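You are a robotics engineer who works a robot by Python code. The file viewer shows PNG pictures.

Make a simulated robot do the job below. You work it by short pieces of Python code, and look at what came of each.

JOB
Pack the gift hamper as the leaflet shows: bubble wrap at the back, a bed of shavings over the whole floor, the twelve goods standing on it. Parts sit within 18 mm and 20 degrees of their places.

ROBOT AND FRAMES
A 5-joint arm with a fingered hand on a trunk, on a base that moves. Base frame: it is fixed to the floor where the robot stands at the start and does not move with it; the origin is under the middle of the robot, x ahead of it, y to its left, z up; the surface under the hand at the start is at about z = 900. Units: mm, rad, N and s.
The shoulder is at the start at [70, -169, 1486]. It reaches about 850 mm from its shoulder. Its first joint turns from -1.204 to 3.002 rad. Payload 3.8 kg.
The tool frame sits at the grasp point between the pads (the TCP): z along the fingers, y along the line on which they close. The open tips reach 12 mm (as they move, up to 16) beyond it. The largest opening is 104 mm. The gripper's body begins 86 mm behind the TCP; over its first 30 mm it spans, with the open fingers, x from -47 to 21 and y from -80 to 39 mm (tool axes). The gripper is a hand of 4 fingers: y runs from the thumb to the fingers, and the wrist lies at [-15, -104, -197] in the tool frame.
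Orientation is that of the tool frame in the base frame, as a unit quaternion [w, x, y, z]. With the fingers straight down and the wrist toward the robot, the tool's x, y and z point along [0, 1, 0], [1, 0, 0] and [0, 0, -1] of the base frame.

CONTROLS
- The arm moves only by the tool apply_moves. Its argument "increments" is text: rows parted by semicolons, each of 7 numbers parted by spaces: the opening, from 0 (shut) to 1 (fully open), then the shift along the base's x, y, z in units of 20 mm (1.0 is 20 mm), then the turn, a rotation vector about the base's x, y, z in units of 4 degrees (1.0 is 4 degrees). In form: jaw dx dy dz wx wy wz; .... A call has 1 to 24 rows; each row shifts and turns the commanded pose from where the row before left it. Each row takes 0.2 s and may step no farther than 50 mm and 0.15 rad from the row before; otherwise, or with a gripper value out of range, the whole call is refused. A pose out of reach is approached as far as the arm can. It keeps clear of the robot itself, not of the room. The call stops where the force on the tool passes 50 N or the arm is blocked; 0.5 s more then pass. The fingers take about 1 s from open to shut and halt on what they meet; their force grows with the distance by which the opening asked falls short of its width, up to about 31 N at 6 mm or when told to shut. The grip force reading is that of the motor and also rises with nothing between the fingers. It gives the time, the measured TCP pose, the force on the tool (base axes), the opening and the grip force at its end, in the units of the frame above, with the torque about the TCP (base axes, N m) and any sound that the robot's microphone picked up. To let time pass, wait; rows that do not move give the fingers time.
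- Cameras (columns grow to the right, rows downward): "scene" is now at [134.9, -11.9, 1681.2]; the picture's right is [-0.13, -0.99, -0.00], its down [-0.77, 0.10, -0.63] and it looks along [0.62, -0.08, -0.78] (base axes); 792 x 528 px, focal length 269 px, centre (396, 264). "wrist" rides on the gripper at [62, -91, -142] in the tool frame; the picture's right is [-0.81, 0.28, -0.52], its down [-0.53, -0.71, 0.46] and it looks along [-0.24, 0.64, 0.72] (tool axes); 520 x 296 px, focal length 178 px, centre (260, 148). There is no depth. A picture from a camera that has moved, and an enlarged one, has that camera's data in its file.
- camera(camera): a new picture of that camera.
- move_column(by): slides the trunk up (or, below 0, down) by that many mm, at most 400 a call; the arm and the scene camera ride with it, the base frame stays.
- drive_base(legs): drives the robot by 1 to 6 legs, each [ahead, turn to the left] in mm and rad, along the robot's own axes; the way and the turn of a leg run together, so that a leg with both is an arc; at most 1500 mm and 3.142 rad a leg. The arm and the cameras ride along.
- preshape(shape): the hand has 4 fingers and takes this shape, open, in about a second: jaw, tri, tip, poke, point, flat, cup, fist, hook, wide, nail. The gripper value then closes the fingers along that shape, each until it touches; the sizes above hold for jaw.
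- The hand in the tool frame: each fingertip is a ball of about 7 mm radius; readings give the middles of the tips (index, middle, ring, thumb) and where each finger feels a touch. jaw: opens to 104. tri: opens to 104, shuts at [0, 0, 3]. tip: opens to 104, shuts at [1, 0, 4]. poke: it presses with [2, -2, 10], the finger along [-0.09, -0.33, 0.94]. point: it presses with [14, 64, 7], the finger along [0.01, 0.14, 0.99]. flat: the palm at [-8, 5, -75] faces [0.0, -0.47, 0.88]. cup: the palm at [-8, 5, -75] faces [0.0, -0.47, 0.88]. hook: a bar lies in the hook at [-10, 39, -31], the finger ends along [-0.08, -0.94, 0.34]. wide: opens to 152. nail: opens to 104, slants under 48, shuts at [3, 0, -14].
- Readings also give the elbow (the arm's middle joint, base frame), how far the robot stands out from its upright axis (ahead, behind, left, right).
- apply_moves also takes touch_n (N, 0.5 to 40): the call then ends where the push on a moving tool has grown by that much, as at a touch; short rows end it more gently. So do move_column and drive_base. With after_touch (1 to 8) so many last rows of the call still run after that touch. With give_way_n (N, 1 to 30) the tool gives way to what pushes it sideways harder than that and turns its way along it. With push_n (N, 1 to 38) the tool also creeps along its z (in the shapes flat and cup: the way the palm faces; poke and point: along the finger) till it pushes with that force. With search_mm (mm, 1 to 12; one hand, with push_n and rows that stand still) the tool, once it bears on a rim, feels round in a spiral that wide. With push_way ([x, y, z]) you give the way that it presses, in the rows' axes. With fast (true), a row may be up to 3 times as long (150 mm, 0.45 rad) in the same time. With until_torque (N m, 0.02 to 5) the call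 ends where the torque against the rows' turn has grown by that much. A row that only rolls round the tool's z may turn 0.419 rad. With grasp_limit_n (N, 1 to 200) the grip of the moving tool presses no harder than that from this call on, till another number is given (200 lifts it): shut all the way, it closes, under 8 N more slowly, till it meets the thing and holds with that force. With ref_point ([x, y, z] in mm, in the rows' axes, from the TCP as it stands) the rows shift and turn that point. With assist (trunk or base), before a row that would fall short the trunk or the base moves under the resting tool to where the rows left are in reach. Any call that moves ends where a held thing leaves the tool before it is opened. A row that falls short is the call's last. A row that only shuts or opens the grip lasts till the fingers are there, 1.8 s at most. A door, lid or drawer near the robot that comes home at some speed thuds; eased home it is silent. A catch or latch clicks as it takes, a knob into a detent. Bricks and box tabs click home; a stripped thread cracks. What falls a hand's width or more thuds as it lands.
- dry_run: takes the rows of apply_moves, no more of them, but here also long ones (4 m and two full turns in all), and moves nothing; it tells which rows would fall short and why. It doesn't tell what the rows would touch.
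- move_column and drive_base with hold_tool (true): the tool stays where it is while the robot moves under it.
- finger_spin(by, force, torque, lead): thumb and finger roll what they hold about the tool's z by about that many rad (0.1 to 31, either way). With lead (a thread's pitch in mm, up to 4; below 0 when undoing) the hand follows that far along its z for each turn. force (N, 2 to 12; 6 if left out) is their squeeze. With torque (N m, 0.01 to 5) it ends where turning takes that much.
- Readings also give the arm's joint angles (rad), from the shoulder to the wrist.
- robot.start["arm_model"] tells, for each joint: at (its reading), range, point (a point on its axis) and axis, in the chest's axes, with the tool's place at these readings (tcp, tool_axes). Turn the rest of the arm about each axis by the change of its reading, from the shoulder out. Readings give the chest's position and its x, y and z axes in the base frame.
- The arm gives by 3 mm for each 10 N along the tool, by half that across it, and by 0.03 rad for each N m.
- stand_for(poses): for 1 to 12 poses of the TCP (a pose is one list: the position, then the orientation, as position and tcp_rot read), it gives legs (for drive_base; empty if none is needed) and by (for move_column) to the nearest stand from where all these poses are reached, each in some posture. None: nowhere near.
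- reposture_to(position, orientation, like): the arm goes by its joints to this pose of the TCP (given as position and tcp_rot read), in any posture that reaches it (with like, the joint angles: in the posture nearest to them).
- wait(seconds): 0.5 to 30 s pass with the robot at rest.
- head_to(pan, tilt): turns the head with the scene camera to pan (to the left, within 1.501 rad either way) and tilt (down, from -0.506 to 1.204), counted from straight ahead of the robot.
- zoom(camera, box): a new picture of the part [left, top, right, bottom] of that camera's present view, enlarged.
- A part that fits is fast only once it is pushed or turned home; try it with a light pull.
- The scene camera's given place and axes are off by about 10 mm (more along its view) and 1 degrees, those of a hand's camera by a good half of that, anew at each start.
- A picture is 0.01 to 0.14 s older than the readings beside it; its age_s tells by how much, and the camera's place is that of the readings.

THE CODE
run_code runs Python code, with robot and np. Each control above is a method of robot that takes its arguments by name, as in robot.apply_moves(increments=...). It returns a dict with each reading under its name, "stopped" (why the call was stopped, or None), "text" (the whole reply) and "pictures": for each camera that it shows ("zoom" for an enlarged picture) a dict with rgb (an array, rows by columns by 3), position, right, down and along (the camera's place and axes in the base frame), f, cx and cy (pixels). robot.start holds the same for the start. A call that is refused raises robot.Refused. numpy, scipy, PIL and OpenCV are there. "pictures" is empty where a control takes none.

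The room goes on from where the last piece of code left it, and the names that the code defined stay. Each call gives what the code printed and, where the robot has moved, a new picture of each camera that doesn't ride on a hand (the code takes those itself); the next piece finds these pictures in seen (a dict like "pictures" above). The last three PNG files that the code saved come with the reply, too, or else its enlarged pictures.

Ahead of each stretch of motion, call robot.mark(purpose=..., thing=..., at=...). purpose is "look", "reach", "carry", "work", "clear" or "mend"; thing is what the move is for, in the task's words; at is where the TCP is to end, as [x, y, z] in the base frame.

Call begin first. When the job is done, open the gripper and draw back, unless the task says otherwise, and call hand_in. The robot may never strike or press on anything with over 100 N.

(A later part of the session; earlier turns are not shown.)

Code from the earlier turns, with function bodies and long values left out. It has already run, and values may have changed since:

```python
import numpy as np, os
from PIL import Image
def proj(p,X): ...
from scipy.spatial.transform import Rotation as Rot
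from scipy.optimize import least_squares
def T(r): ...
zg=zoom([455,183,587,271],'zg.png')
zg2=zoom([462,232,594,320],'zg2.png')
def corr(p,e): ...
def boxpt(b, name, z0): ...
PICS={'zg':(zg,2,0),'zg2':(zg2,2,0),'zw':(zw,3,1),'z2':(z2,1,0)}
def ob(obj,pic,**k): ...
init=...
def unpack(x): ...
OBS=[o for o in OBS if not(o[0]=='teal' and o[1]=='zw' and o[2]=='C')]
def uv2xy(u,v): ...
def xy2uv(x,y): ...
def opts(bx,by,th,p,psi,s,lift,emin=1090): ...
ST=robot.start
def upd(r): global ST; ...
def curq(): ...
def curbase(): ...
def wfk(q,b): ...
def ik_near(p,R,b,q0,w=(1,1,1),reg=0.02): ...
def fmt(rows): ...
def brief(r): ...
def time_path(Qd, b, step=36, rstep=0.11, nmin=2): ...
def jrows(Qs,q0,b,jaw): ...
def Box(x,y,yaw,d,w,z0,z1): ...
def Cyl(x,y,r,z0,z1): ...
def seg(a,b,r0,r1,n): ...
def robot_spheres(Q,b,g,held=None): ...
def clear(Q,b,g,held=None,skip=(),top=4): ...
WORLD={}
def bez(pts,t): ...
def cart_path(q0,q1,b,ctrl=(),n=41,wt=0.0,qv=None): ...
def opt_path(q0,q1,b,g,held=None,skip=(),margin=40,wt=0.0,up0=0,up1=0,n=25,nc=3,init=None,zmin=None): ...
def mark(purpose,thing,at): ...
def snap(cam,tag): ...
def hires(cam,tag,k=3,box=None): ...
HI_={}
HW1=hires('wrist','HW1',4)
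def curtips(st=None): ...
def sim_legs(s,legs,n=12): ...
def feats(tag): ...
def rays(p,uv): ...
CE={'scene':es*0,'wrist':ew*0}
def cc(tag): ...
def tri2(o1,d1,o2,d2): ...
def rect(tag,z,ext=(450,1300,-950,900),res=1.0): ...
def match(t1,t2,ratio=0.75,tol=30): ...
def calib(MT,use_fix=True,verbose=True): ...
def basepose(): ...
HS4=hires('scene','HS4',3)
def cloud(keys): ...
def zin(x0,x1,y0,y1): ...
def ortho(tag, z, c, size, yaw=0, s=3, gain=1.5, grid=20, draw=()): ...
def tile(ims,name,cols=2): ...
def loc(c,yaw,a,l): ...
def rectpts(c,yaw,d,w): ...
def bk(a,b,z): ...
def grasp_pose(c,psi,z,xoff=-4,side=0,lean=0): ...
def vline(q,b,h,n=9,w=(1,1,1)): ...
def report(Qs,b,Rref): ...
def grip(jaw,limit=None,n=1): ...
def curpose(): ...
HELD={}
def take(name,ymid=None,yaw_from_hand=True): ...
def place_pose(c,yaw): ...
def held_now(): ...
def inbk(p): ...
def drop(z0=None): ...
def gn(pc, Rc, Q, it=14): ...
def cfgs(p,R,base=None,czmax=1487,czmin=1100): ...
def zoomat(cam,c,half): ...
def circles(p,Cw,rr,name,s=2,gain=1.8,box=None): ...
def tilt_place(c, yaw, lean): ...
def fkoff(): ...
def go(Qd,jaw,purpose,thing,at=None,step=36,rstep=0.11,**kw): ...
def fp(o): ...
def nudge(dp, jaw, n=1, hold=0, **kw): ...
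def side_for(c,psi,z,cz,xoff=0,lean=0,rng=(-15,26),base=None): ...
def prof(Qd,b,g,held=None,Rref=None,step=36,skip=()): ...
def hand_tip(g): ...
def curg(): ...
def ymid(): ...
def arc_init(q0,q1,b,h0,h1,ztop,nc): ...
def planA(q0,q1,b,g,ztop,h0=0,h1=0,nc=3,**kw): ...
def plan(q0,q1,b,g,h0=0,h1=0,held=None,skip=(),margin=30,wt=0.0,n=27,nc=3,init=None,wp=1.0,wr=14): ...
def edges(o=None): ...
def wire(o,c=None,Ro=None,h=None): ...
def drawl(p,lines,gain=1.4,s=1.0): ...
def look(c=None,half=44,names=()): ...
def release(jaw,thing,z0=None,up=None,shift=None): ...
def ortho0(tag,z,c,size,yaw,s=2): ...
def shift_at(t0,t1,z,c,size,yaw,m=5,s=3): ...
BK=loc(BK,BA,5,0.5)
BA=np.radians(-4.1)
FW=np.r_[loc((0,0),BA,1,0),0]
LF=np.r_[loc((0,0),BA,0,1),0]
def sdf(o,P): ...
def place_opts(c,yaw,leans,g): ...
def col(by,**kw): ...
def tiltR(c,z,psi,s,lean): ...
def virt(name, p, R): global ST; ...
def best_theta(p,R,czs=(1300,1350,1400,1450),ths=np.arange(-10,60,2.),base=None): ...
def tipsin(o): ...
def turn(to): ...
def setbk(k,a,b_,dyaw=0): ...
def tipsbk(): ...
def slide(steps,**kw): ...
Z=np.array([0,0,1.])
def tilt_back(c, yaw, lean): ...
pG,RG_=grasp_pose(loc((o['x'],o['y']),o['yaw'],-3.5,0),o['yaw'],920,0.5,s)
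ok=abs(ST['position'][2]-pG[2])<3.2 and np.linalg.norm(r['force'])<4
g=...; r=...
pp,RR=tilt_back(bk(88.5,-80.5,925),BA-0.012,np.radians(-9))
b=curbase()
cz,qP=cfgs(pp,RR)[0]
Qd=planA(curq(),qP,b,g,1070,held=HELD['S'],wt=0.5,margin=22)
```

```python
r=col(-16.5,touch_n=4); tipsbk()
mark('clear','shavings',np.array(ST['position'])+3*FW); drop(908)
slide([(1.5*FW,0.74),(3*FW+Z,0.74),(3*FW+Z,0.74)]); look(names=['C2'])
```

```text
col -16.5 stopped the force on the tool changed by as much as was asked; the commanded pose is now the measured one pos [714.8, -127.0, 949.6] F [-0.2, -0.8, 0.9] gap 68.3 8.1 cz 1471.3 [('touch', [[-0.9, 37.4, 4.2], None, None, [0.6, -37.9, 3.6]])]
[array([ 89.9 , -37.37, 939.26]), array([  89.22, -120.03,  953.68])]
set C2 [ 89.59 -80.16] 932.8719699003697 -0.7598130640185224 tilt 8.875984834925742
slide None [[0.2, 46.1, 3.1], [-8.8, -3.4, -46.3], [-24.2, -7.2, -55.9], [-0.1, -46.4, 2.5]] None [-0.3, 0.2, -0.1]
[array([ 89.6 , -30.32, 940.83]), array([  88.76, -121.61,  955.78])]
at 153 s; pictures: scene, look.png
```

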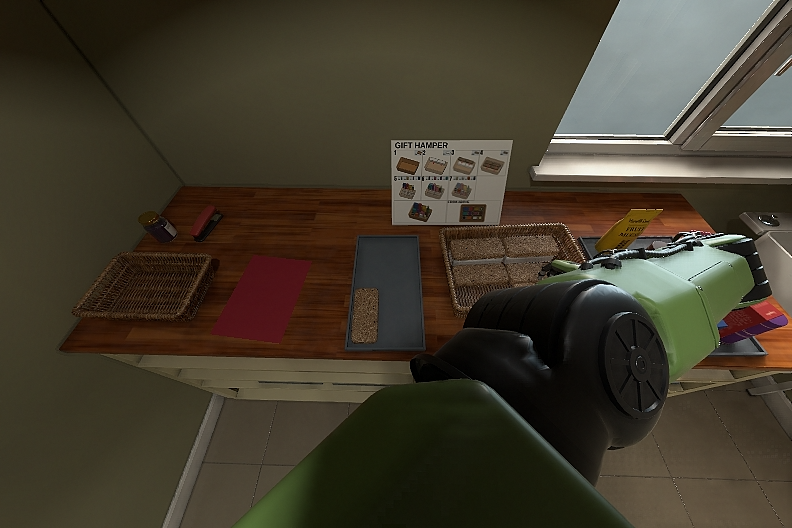

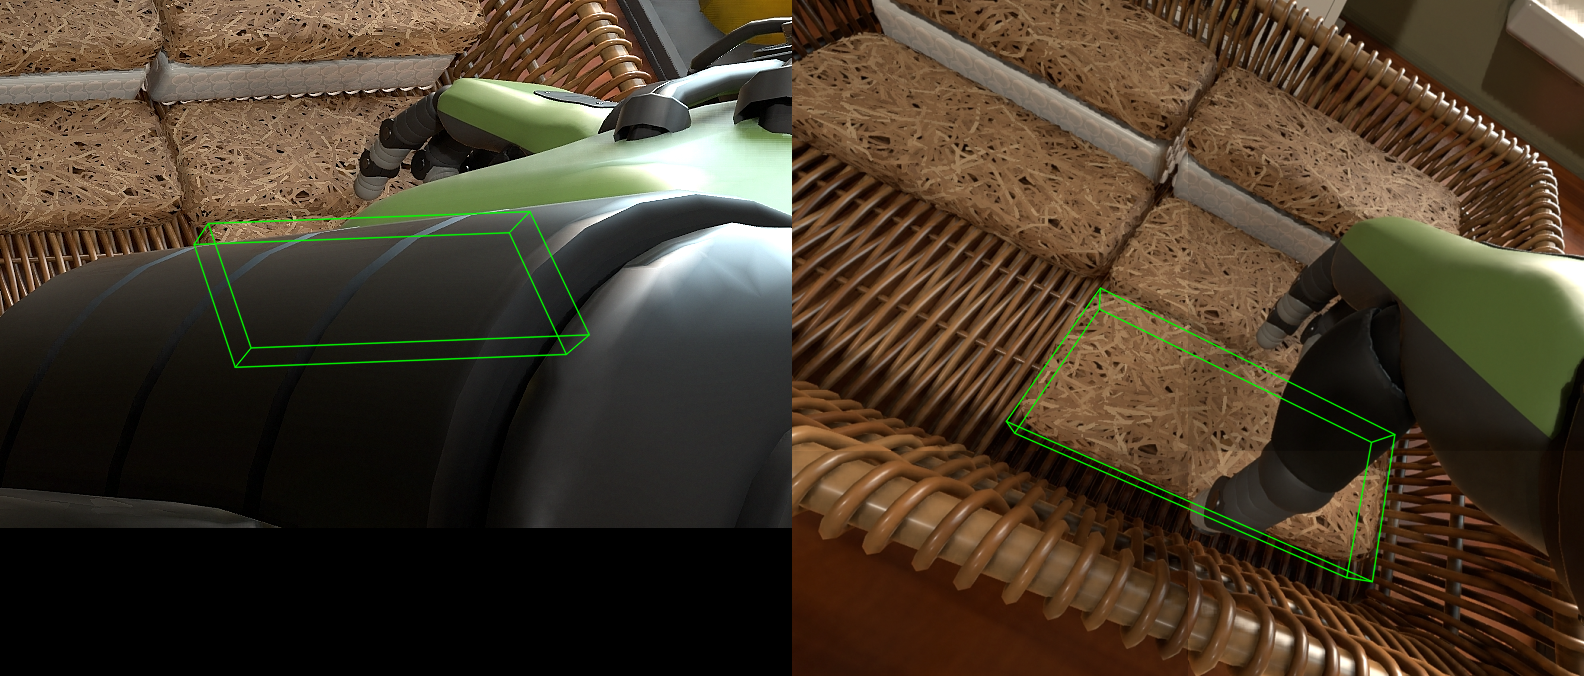

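```python
o=WORLD['B2']; s=np.radians(3)
pG,RG_=grasp_pose(loc((o['x'],o['y']),o['yaw'],-1,0),o['yaw'],921.5,0.5,s); czG,qG=cfgs(pG,RG_,czmin=1050)[0]; print(czG,qG)
b=curbase(); g=curg(); print(clear(qG,np.r_[b[:2],czG,b[3]],(50,50),top=3))
Qd=planA(curq(),qG,b,g,1100,margin=28); prof(Qd,b,g)
```

```text
1158.204589758485 [-0.59  2.34  2.21  0.09  1.76]
[(3.5, 'B2', 0, 9), (9.6, 'counter', 0, 10), (134.1, 'basket', 0, 71)]
[ 725. -107.  957.] [ -0.  14. -85.] elb 1380 0.7 basket 33
[741. -77. 968.] [  1.  15. -79.] elb 1390 11.7 basket 33
[755. -46. 979.] [  2.  17. -73.] elb 1399 23.3 C1 10
[769. -16. 990.] [  3.  18. -68.] elb 1408 28.0 A2 10
[ 781.   15. 1002.] [  3.  18. -62.] elb 1416 27.3 A2 10
[ 791.   47. 1014.] [  4.  19. -57.] elb 1425 30.3 A2 10
[ 800.   79. 1025.] [  5.  19. -51.] elb 1435 38.7 A2 10
[ 806.  112. 1036.] [  5.  19. -47.] elb 1445 24.8 basket 10
[ 810.  146. 1048.] [  5.  18. -42.] elb 1455 26.2 basket 10
[ 812.  179. 1059.] [  5.  17. -37.] elb 1466 39.6 basket 10
[ 812.  212. 1071.] [  5.  16. -33.] elb 1478 55.1 basket 33
[ 808.  245. 1084.] [  4.  15. -29.] elb 1491 66.7 basket 33
[ 803.  277. 1099.] [  4.  14. -25.] elb 1506 85.9 basket 33
[ 795.  307. 1115.] [  4.  12. -21.] elb 1522 112.0 basket 33
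[ 784.  336. 1132.] [  3.  11. -17.] elb 1540 141.2 basket 33
[ 772.  363. 1152.] [  3.   9. -12.] elb 1560 171.8 basket 33
[ 758.  387. 1174.] [ 2.  7. -8.] elb 1583 202.9 basket 33
[ 742.  408. 1197.] [ 1.  5. -5.] elb 1608 233.9 basket 33
[ 725.  426. 1223.] [ 0.  2. -1.] elb 1637 264.4 basket 33
[ 717.  433. 1235.] [-0.  0.  0.] elb 1651 289.8 basket 33
at 153 s; pictures: none, as the robot has not moved
```

```python
go(Qd,lambda n: np.interp(np.arange(n),[4,10],[0.74,0.83]),'reach','shavings',pG)
r=col(pG[2]+1-ST['position'][2]); print(tipsin(WORLD['B2'])); look(names=['B2'])
```

```text
go 20 rows; stopped None pos [ 719.4  432.1 1233.2] err [ 2.33 -0.42 -1.4 ] rot err [-0.16 -0.12  0.14] F [0.4, 0.1, -0.8] gap 83.7 0.0 cz 1471.2 []
col -310.7 stopped None pos [719.4, 433.3, 924.9] F [1.0, -1.4, 5.7] gap 83.6 0.1 cz 1160.3 [('touch', [[1.7, 55.0, 10.0], None, None, None])]
[array([ 50.26,  -2.72, 921.17]), array([-51.46,  -3.04, 922.4 ])]
at 161 s; pictures: scene, look.png
```

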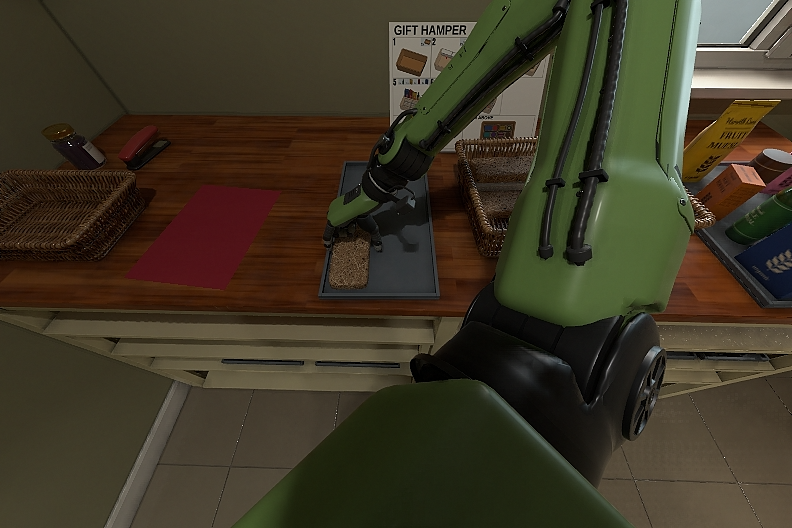

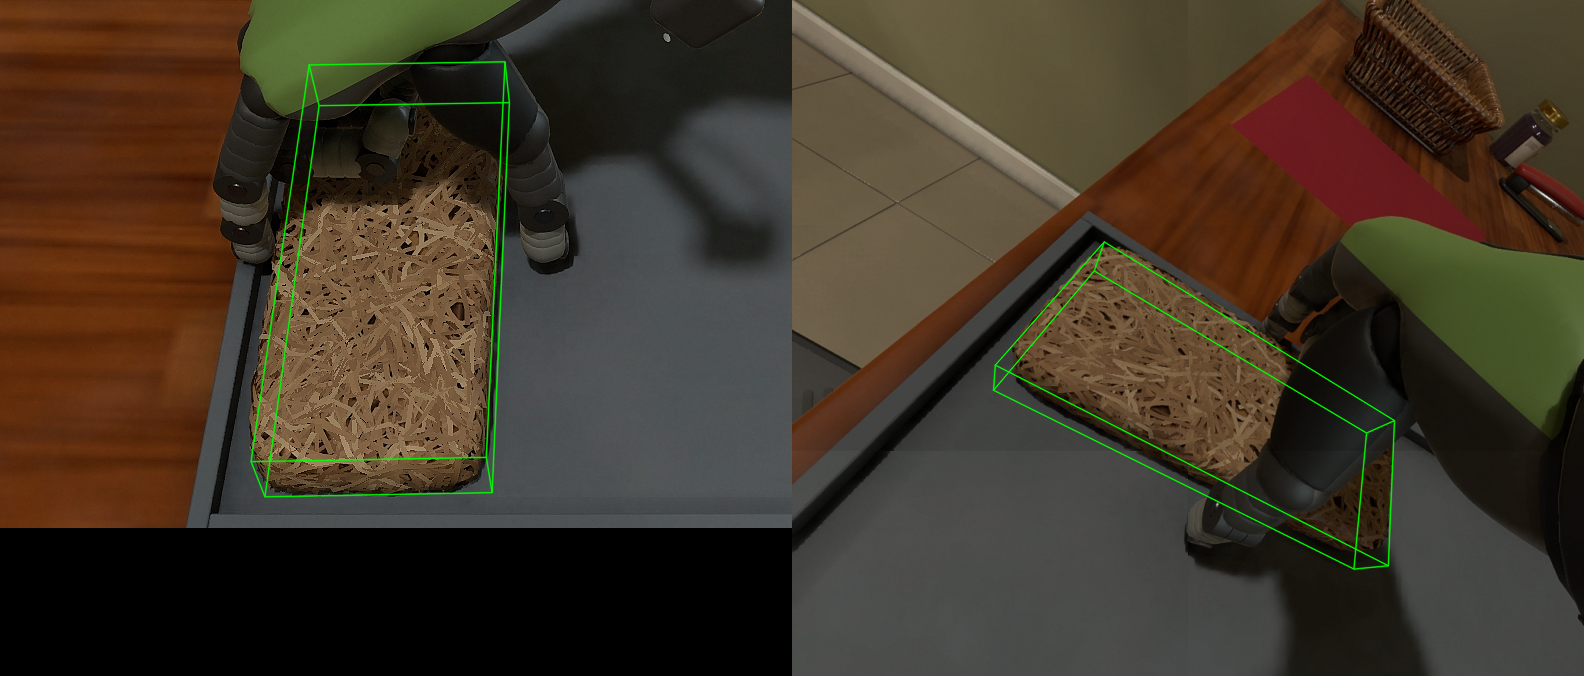

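```python
ty=curpose()[1][:,1]*[1,1,0]
slide([(-3*ty,0.80),(-6*ty-1*Z,0.78),(-6*ty-1.5*Z,0.78)]); r=grip(0,8); take('B2',ymid()); g=curg(); look()
for lean in (-6,-8):
    pp,RR=tilt_back(bk(-90.5,-77,926),BA,np.radians(lean))
    for cz,q in cfgs(pp,RR,czmax=1520): print(lean,cz,q,clear(q,np.array([*basepose()[:2],cz,basepose()[2]]),g,HELD['S'],top=4,skip=('counter',)))
```

```text
slide None [[0.2, 48.0, 3.7], [-8.8, -3.4, -46.3], [-24.4, -6.8, -55.7], [0.7, -49.2, 2.6]] None [0.0, -0.2, -0.2]
[array([-509.47, -113.16,  917.07]), array([-412.27, -112.62,  918.17])]
{'stopped': None, 'time_s': 163.6, 'position': [718.9, 426.0, 920.8], 'tcp_rot': [-0.056, 0.031, 0.998, 0.002], 'force': [0.4, 0.7, 0.0], 'finger_gap': 68.2, 'finger_force': 8.1, 'joint angles': [-0.602, 2.313, 0.0, 2.152, 0.0, 0.211, 1.731], 'robot x, y, heading': [249.9, 366.3, 0.609], 'chest position': [249.7, 365.5, 1160.3]}
   mean force : [0.04, -0.13, 0.06]
   touch : [[0.6, 38.0, 4.1], None, None, [0.2, -36.6, 2.8]]
   joints allow a turn about the tool's z of : [0.0, 0.0]
[[-0.2, 42.3, 3.9], [-8.8, -2.4, -53.4], [-24.8, -6.1, -61.3], [0.4, -42.0, 2.7]]
held B2 bottom centre in tool [ 0.68  0.69 17.99]
held at [-462.07 -114.58] 903.0 yaw 90.54001501807303 tilt 1.7075472925031877e-06
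-6 1496.4130385295425 [-0.96  1.14  1.56 -0.27  1.79] [(2.1, 'basket', 0, 33), (3.4, 'B1', 0, 10), (5.0, 'C1', 0, 64), (5.6, 'C2', 0, 64)]
-8 1486.7293185035328 [-1.02  1.23  1.59 -0.27  1.89] [(3.2, 'B1', 0, 10), (3.3, 'basket', 0, 33), (4.9, 'C1', 0, 64), (5.6, 'C2', 0, 64)]
at 164 s; pictures: scene, look.png
```

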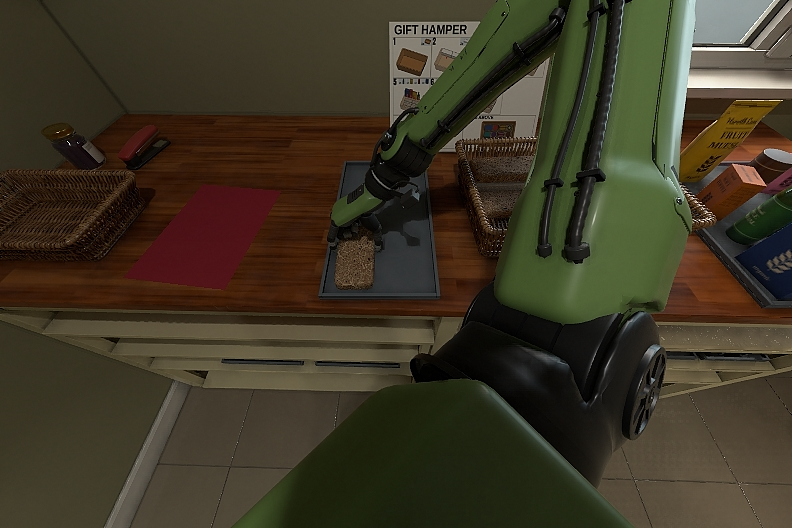

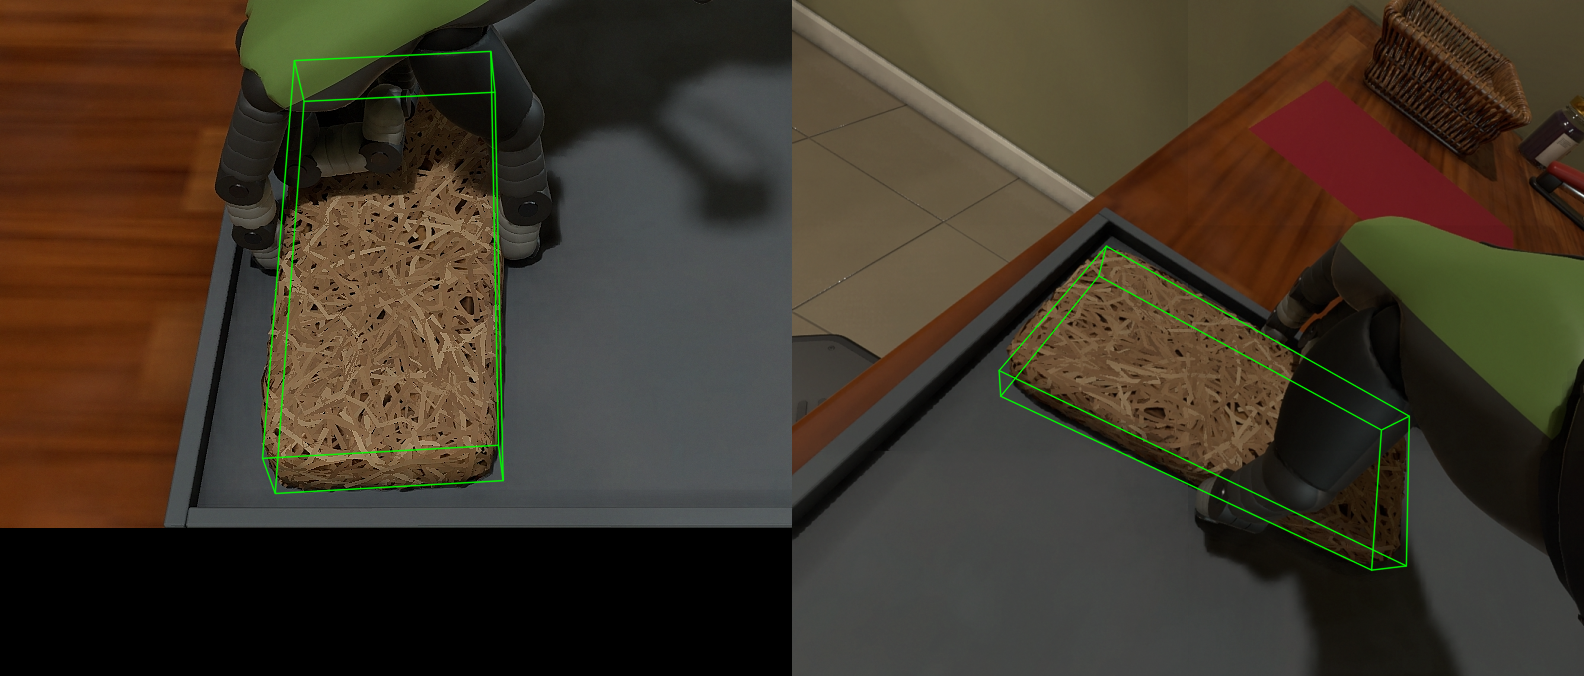

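```python
pp,RR=tilt_back(bk(-90.5,-77,926),BA,np.radians(-9)); mark('carry','shavings',pp)
col(1486-curbase()[2]); b=curbase()
cz,qP=cfgs(pp,RR,czmax=1520)[0]; print(cz)
qA=ik_near(pp+[0,0,15],RR,b,qP); print(np.degrees(Rot.from_matrix(wfk(qA,b)[1]@RR.T).as_rotvec()))
Qd=planA(curq(),qA,b,g,1070,held=HELD['S'],wt=0.5,margin=22); prof(Qd,b,g,HELD['S'],step=32,Rref=RR)
```

```text
col 325.7 stopped None pos [718.9, 424.8, 1245.7] F [0.5, 0.9, -0.7] gap 71.5 8.1 cz 1487.5 [('touch', [[0.1, 37.3, 4.5], None, None, [-1.1, -37.9, 2.8]])]
1482.9937799138766
[-4.47  0.96 -1.44]
[ 721.  427. 1240.] [ 6. -8. 86.] elb 1653 300.2 basket 58
[ 731.  423. 1226.] [ 6. -8. 80.] elb 1642 281.7 basket 58
[ 739.  416. 1209.] [ 4. -9. 74.] elb 1631 261.8 basket 58
[ 744.  410. 1196.] [ 2. -9. 68.] elb 1623 244.8 basket 58
[ 749.  403. 1186.] [  1. -10.  62.] elb 1615 229.3 basket 58
[ 754.  396. 1177.] [ -0. -11.  56.] elb 1607 214.3 basket 58
[ 760.  386. 1168.] [ -1. -11.  50.] elb 1599 198.8 basket 58
[ 768.  373. 1158.] [ -1. -12.  43.] elb 1588 181.0 basket 58
[ 779.  353. 1144.] [ -1. -12.  37.] elb 1572 156.2 basket 58
[ 788.  329. 1126.] [ -2. -11.  32.] elb 1555 128.0 basket 58
[ 793.  304. 1108.] [ -3. -10.  29.] elb 1538 101.6 basket 58
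[ 793.  277. 1090.] [ -4. -10.  25.] elb 1522 80.0 basket 58
[ 790.  250. 1074.] [-5. -9. 20.] elb 1508 62.8 basket 59
[ 784.  222. 1059.] [-6. -8. 16.] elb 1496 46.6 basket 65
[ 777.  195. 1045.] [-8. -8. 11.] elb 1484 28.3 basket 66
[ 769.  168. 1030.] [-9. -7.  7.] elb 1473 10.6 basket 67
[ 761.  141. 1016.] [-9. -5.  4.] elb 1464 -4.9 basket 67
[ 752.  114. 1001.] [-9. -4.  1.] elb 1454 -11.8 basket 68
[743.  88. 985.] [-8. -2. -1.] elb 1445 -6.9 basket 83
[734.  62. 970.] [-6.  0. -2.] elb 1436 -12.7 basket 83
[730.  51. 964.] [-4.  1. -1.] elb 1432 5.4 basket 63
at 168 s; pictures: scene
```

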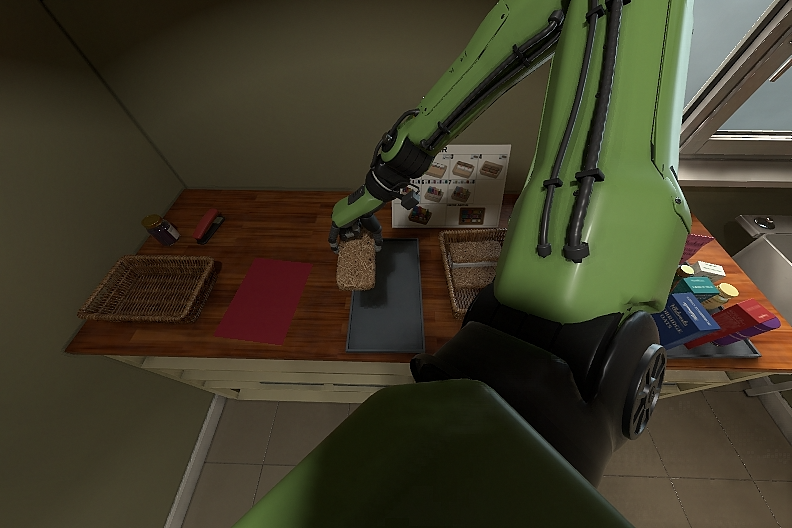

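```python
for lean in (-5,-7,-9):
    pp,RR=tilt_back(bk(-90.5,-77,926),BA,np.radians(lean)); print(lean,[(t,round(c),round(q[0],2)) for t,c,q in best_theta(pp,RR,ths=np.arange(14,34,3.))])
```

```text
-5 [(np.float64(14.0), 1373, np.float64(-1.03)), (np.float64(17.0), 1389, np.float64(-1.03)), (np.float64(20.0), 1405, np.float64(-1.03)), (np.float64(23.0), 1422, np.float64(-1.02)), (np.float64(26.0), 1440, np.float64(-1.0)), (np.float64(29.0), 1459, np.float64(-0.98)), (np.float64(32.0), 1480, np.float64(-0.96))]
-7 [(np.float64(14.0), 1378, np.float64(-1.07)), (np.float64(17.0), 1393, np.float64(-1.07)), (np.float64(20.0), 1407, np.float64(-1.07)), (np.float64(23.0), 1422, np.float64(-1.06)), (np.float64(26.0), 1438, np.float64(-1.05)), (np.float64(29.0), 1455, np.float64(-1.04)), (np.float64(32.0), 1472, np.float64(-1.02))]
-9 [(np.float64(29.0), 1452, np.float64(-1.08)), (np.float64(32.0), 1467, np.float64(-1.07))]
at 168 s; pictures: none, as the robot has not moved
```

```python
turn(np.radians(19)); b=curbase()
HI_['t']=zoomat('scene',bk(0,0,940),50)
tile([ortho('t',z,bk(0,0,0),(330,460),BA,s=1.7,draw=[fp(WORLD[k]) for k in ks]+ex) for z,ks,ex in ((966,['A1','A2'],[]),(930,['C1','B1','C2'],[]),(910,['bw1','bw2'],[]),(995,[],[rectpts(BK,BA,312,440),rectpts(BK,BA,282,410)]))],'b.png',2)
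pp,RR=tilt_back(bk(-90.5,-76.5,926),BA,np.radians(-6)); cz,qP=cfgs(pp,RR)[0]; print(cz,qP)
Qd=planA(curq(),qP,b,g,1080,held=HELD['S'],wt=0.5,margin=25); prof(Qd,b,g,HELD['S'],Rref=RR)
```

```text
turn None [249.5 366.7] 18.95313698795918 [717.1, 293.5, 1246.8]
1400.6696596792535 [-1.05  1.71  1.85 -0.4   2.12]
[ 723.  288. 1232.] [ 4. -5. 70.] elb 1645 217.4 basket 58
[ 732.  274. 1208.] [ 4. -5. 64.] elb 1625 190.5 basket 58
[ 740.  258. 1188.] [ 4. -4. 58.] elb 1606 167.7 basket 58
[ 746.  241. 1168.] [ 4. -4. 52.] elb 1589 148.0 basket 70
[ 751.  223. 1150.] [ 4. -4. 46.] elb 1574 128.8 basket 64
[ 754.  203. 1133.] [ 3. -4. 39.] elb 1559 110.5 basket 64
[ 756.  181. 1116.] [ 3. -3. 33.] elb 1545 94.7 basket 65
[ 756.  159. 1100.] [ 3. -3. 27.] elb 1531 79.9 basket 66
[ 754.  135. 1085.] [ 3. -3. 21.] elb 1517 66.3 basket 67
[ 751.  112. 1071.] [ 3. -3. 14.] elb 1504 53.6 basket 68
[ 745.   88. 1057.] [ 2. -2.  8.] elb 1492 40.5 basket 69
[ 735.   63. 1042.] [ 1. -1.  2.] elb 1485 24.0 basket 69
[ 729.   51. 1034.] [-0.  0. -0.] elb 1485 22.6 basket 69
at 169 s; pictures: scene, b.png
```

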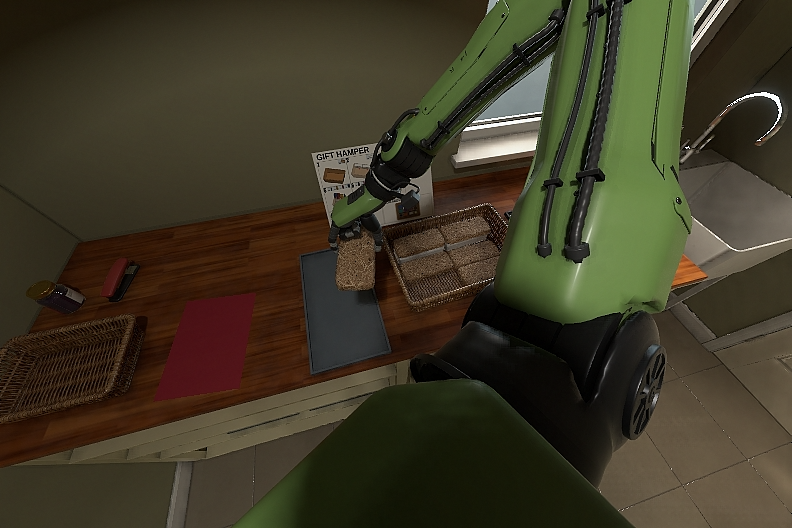

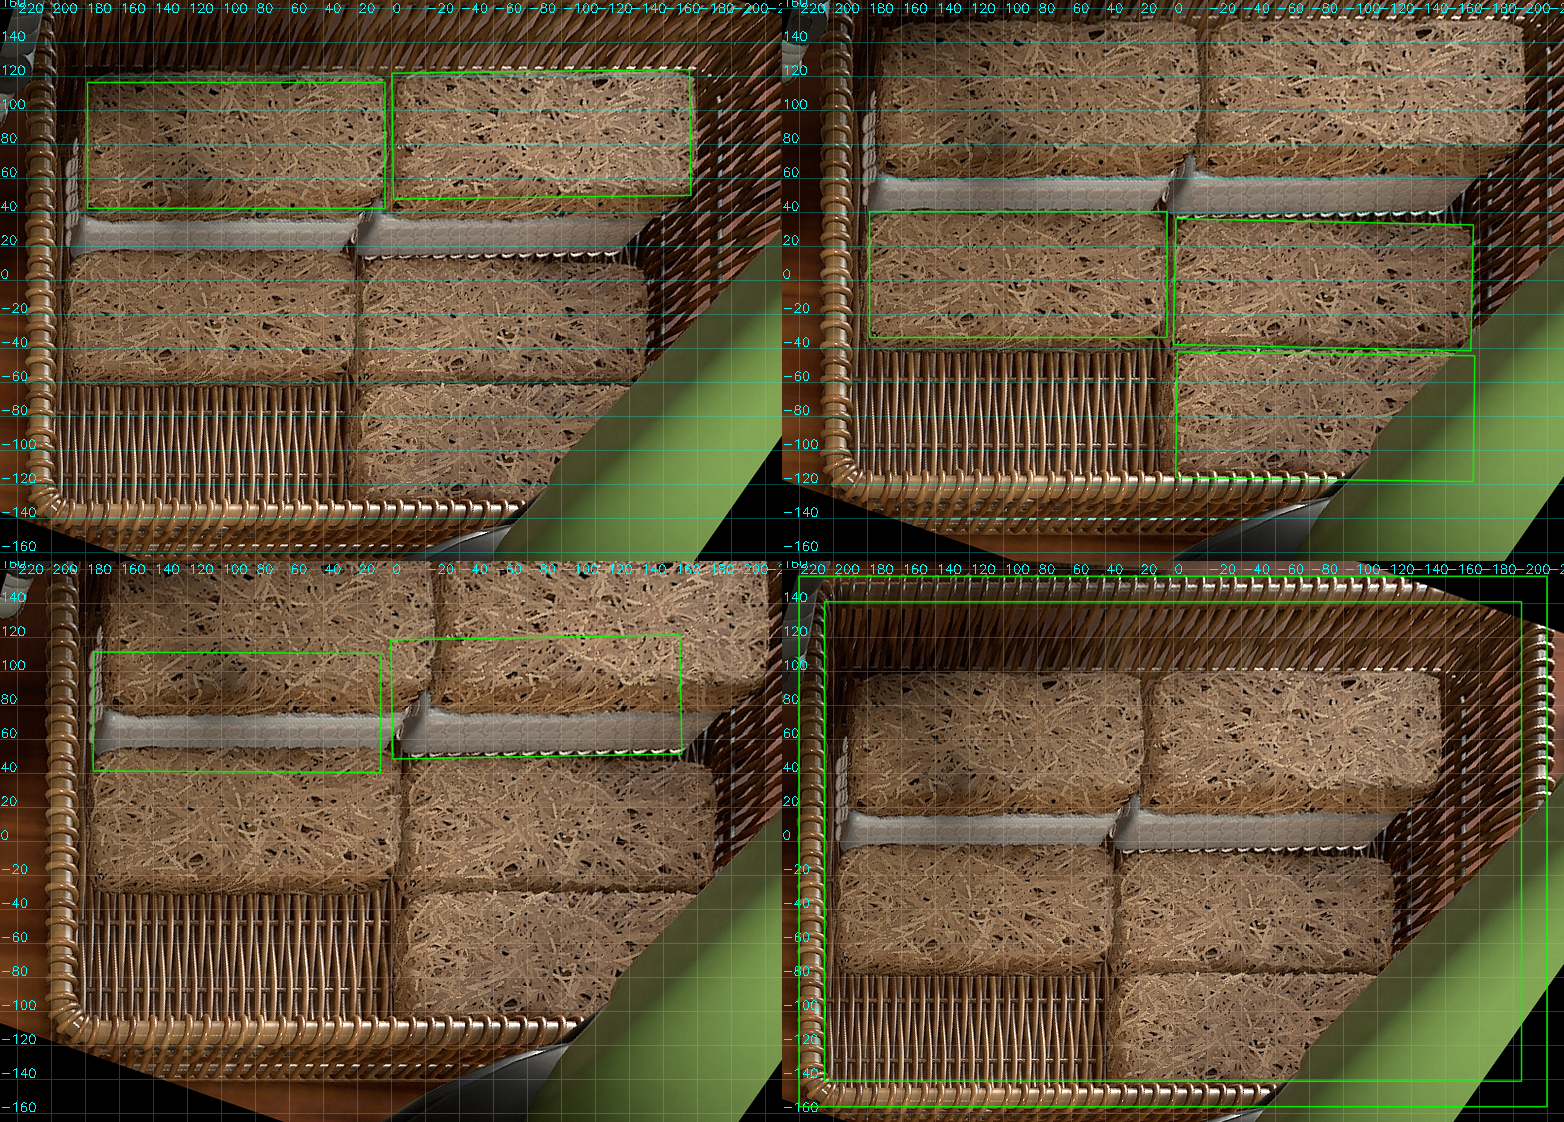

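```python
setbk('A2',-90,85); setbk('bw1',-90.5,81); setbk('B1',-91,4.3); setbk('C2',89.5,-79.5,-0.5)
go(Qd,0,'carry','shavings',pp); look(names=['B1','C2']); tipsbk()
c,yaw,t=held_now(); ab=inbk(c)
if abs(ab[0]+90.5)<2.6 and abs(ab[1]+76.5)<2.3:
    col(941-curtips()[0][2]); tipsbk(); look(names=['B1','C2'])
```

```text
go 13 rows; stopped None pos [ 729.7   49.7 1034.4] err [ 0.85 -1.05  0.03] rot err [-0.06 -0.13 -0.04] F [0.3, 0.1, -0.9] gap 71.5 7.9 cz 1487.9 [('touch', [[-0.2, 36.8, 3.8], None, None, [-1.4, -36.5, 2.3]])]
held at [-89.5  -75.34] 1016.6191090867169 yaw -0.04579672253873346 tilt 5.866829733195073
[array([ -87.03,  -32.53, 1026.22]), array([ -86.91, -117.21, 1035.66])]
col -85.2 stopped None pos [730.8, 49.0, 949.1] F [-0.3, -0.9, 0.0] gap 71.6 7.6 cz 1402.9 [('touch', [[0.1, 37.2, 4.0], None, None, [-0.7, -37.5, 2.6]])]
[array([-86.39, -31.38, 940.92]), array([ -87.61, -115.38,  950.13])]
held at [-88.83 -74.19] 931.3115555260085 yaw -0.05447790796636921 tilt 5.865195912322239
at 174 s; pictures: scene, look.png
```

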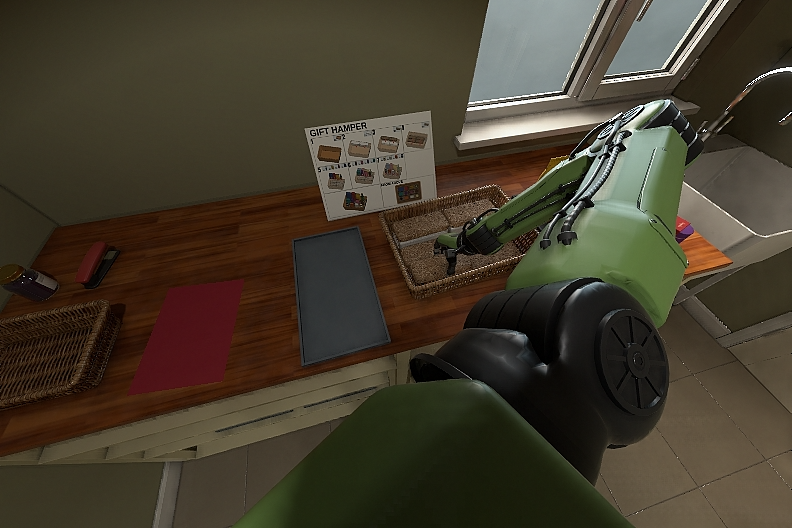

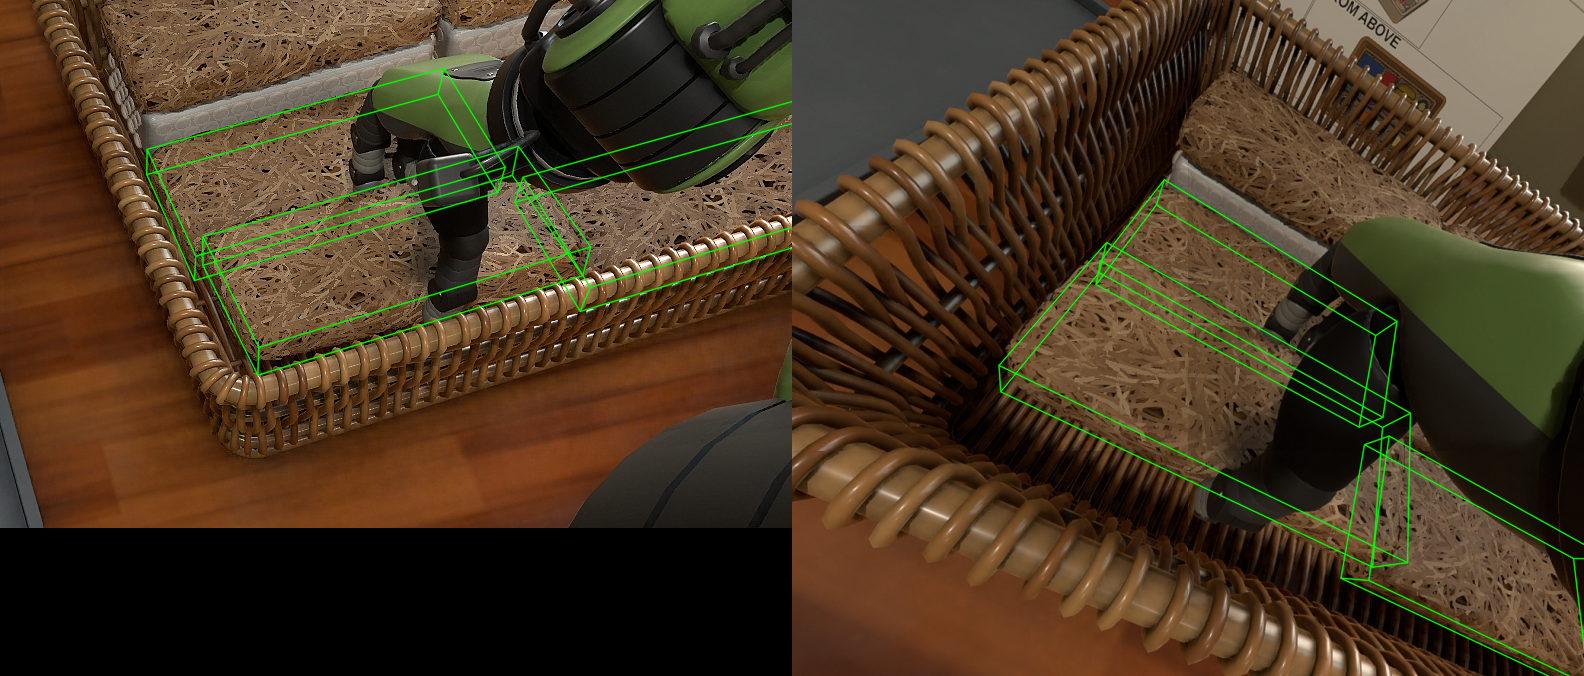

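```python
mark('clear','shavings',np.array(ST['position'])+[0,0,84])
slide([(2*LF-1.5*FW-1*Z,0),(2*LF-1.5*FW-1*Z,0)]); drop(908)
slide([(1*FW,0.745),(2*FW+Z,0.745),(2*FW+Z,0.745)]); col(1486-curbase()[2]); look(names=['B2','C2'])
```

```text
slide None [[-0.2, 42.3, 3.9], [-9.1, -1.9, -57.8], [-25.1, -3.9, -65.5], [0.2, -42.4, 2.3]] [[0.3, 36.9, 4.1], None, None, [-0.1, -37.0, 2.3]] [0.1, 0.3, -0.4]
[array([-88.4 , -32.68, 938.75]), array([ -88.58, -116.57,  950.54])]
set B2 [-90.86 -75.66] 929.9526414197524 0.02594863467921929 tilt 6.925486742994839
slide None [[0.1, 44.1, 4.0], [-9.2, -3.2, -55.4], [-24.1, -4.8, -62.8], [0.2, -45.2, 2.8]] None [0.0, -0.1, 0.2]
[array([-88.28, -31.75, 940.1 ]), array([ -88.11, -120.29,  951.75])]
col 83.1 stopped None pos [732.1, 50.9, 1031.7] F [0.7, 0.6, 0.8] gap 77.6 0.0 cz 1484.0 []
at 177 s; pictures: scene, look.png
```

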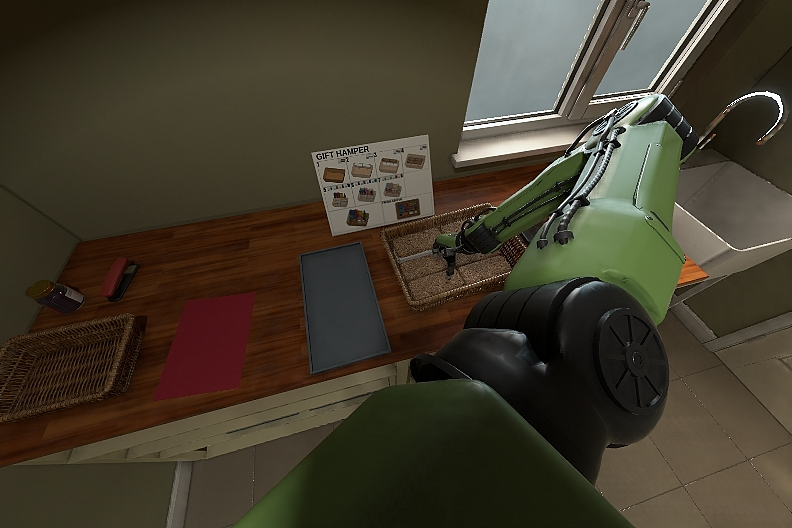

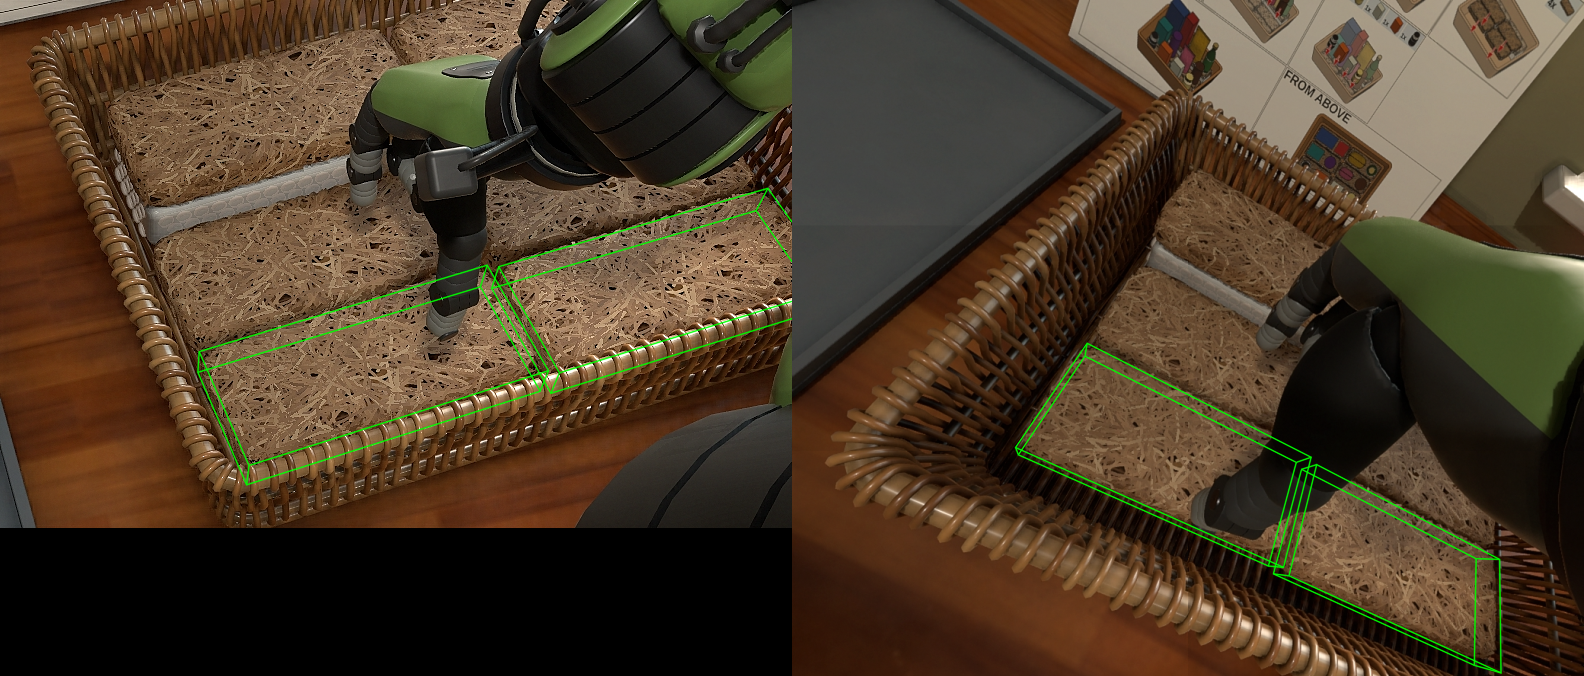

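```python
PICS['HW1']=(HW1,0.75,1)
ob('blue','HW1',A=(658,410),B=(734,414),C=(775,566),D=(693,575),A_=(571,513),D_=(590,640))
ob('orange','HW1',A=(632,268),B=(673,290),C=(658,343),D=(611,323),D_=(572,389),C_=(614,406))
ob('yellow','HW1',L=(640,93),R=(747,147)); ob('pink','HW1',L=(810,251),R=(867,282)); ob('teal','HW1',A=(755,371),D=(767,425))
ob('brown','HW1',O=(725,280)); ob('bottle','HW1',O=(739,321)); ob('bottle','zg',O=(570,606))
init['bottle']=[635,-425,0,52,52,190]; names=list(init)
x0=np.r_[np.zeros(12),904,np.concatenate([init[n] for n in names])]
def res3(x):
    es_,ew_,z0,O=unpack(x); r=[]
    cams={k:corr(v[0],(CE['scene']+es_,CE['wrist']+ew_)[v[2]]) for k,v in PICS.items()}
    for o,pic,n,uv in OBS:
        s=PICS[pic][1]; r+=list((proj(cams[pic],boxpt(O[o],n,z0))*s-np.array(uv))/({'z2':1.5,'HW1':1.2,'zw':3}.get(pic,2)))
    r+=list(es_[:3]/0.0007)+list(es_[3:]/0.7)+list(ew_[:3]/0.001)+list(ew_[3:]/0.7)+[(z0-904)/2]
    r+=list((x[13:]-x0[13:])/np.tile([300,300,3,100,100,200],len(names)))
    return np.array(r)
s=least_squares(res3,x0,x_scale='jac'); _,_,z0,O=unpack(s.x); print(s.cost,z0)
RAD={'purple':27,'brown':27.5,'honey':25,'black':25,'bottle':26}
for n in names:
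    o=O[n]; print(n,o[:2].round(1),round(np.degrees(o[2]),1),o[3:].round(1))
    if n in RAD: WORLD[n]=Cyl(o[0],o[1],RAD[n],z0,z0+o[5])
    elif n!='trayR': WORLD[n]=Box(o[0],o[1],o[2],o[3],o[4],z0,z0+o[5])
WORLD['yellow'].update(t='p',d=54,w=94);WORLD['pink'].update(t='p',d=44,w=76)
GOODS=['blue','red','yellow','bottle','teal','purple','pink','brown','black','orange','mint','honey']
L=[l for n in GOODS for l in wire(WORLD[n])]
for p in (zg,zg2): p['cam']='scene'
Image.fromarray(drawl(zg,L,1.5,2)).save('a.png'); Image.fromarray(drawl(zg2,L,1.5,2)).save('b.png')
im=drawl(HS4,L,1.6,1.0); Image.fromarray(im[540:1060,1620:2300]).resize((1496,1144),Image.LANCZOS).save('c.png')
```

```text
39.94330890349229 904.4742833608943
blue [ 556.  -387.9] -2.2 [ 98.9  53.9 168.7]
red [ 531.6 -507.7] 9.9 [ 52.9  53.  188.5]
teal [ 641.3 -520.5] -6.7 [ 52.3  72.7 124.3]
orange [ 745.5 -416.2] -26.8 [68.7 38.9 99.3]
mint [ 704.3 -641.6] -26.4 [38.6 63.9 94.2]
yellow [ 870.5 -455.1] -6.6 [ 50.  100.4 190.4]
pink [ 795.9 -632.1] -19.0 [ 45.   81.4 145.4]
purple [ 522.4 -589.4] 0.0 [ 55.   55.  140.8]
honey [ 631.7 -641.7] -0.0 [45.  45.  87.5]
black [ 712.6 -564.7] -0.0 [45.  45.  86.4]
brown [ 772.4 -494.4] 0.0 [ 55.   55.  118.7]
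trayR [ 696.2 -520.9] -6.5 [441.4 353.1   4.9]
bottle [ 657.4 -420.7] 0.0 [ 52.   52.  197.7]
at 177 s; pictures: a.png, b.png, c.png
```

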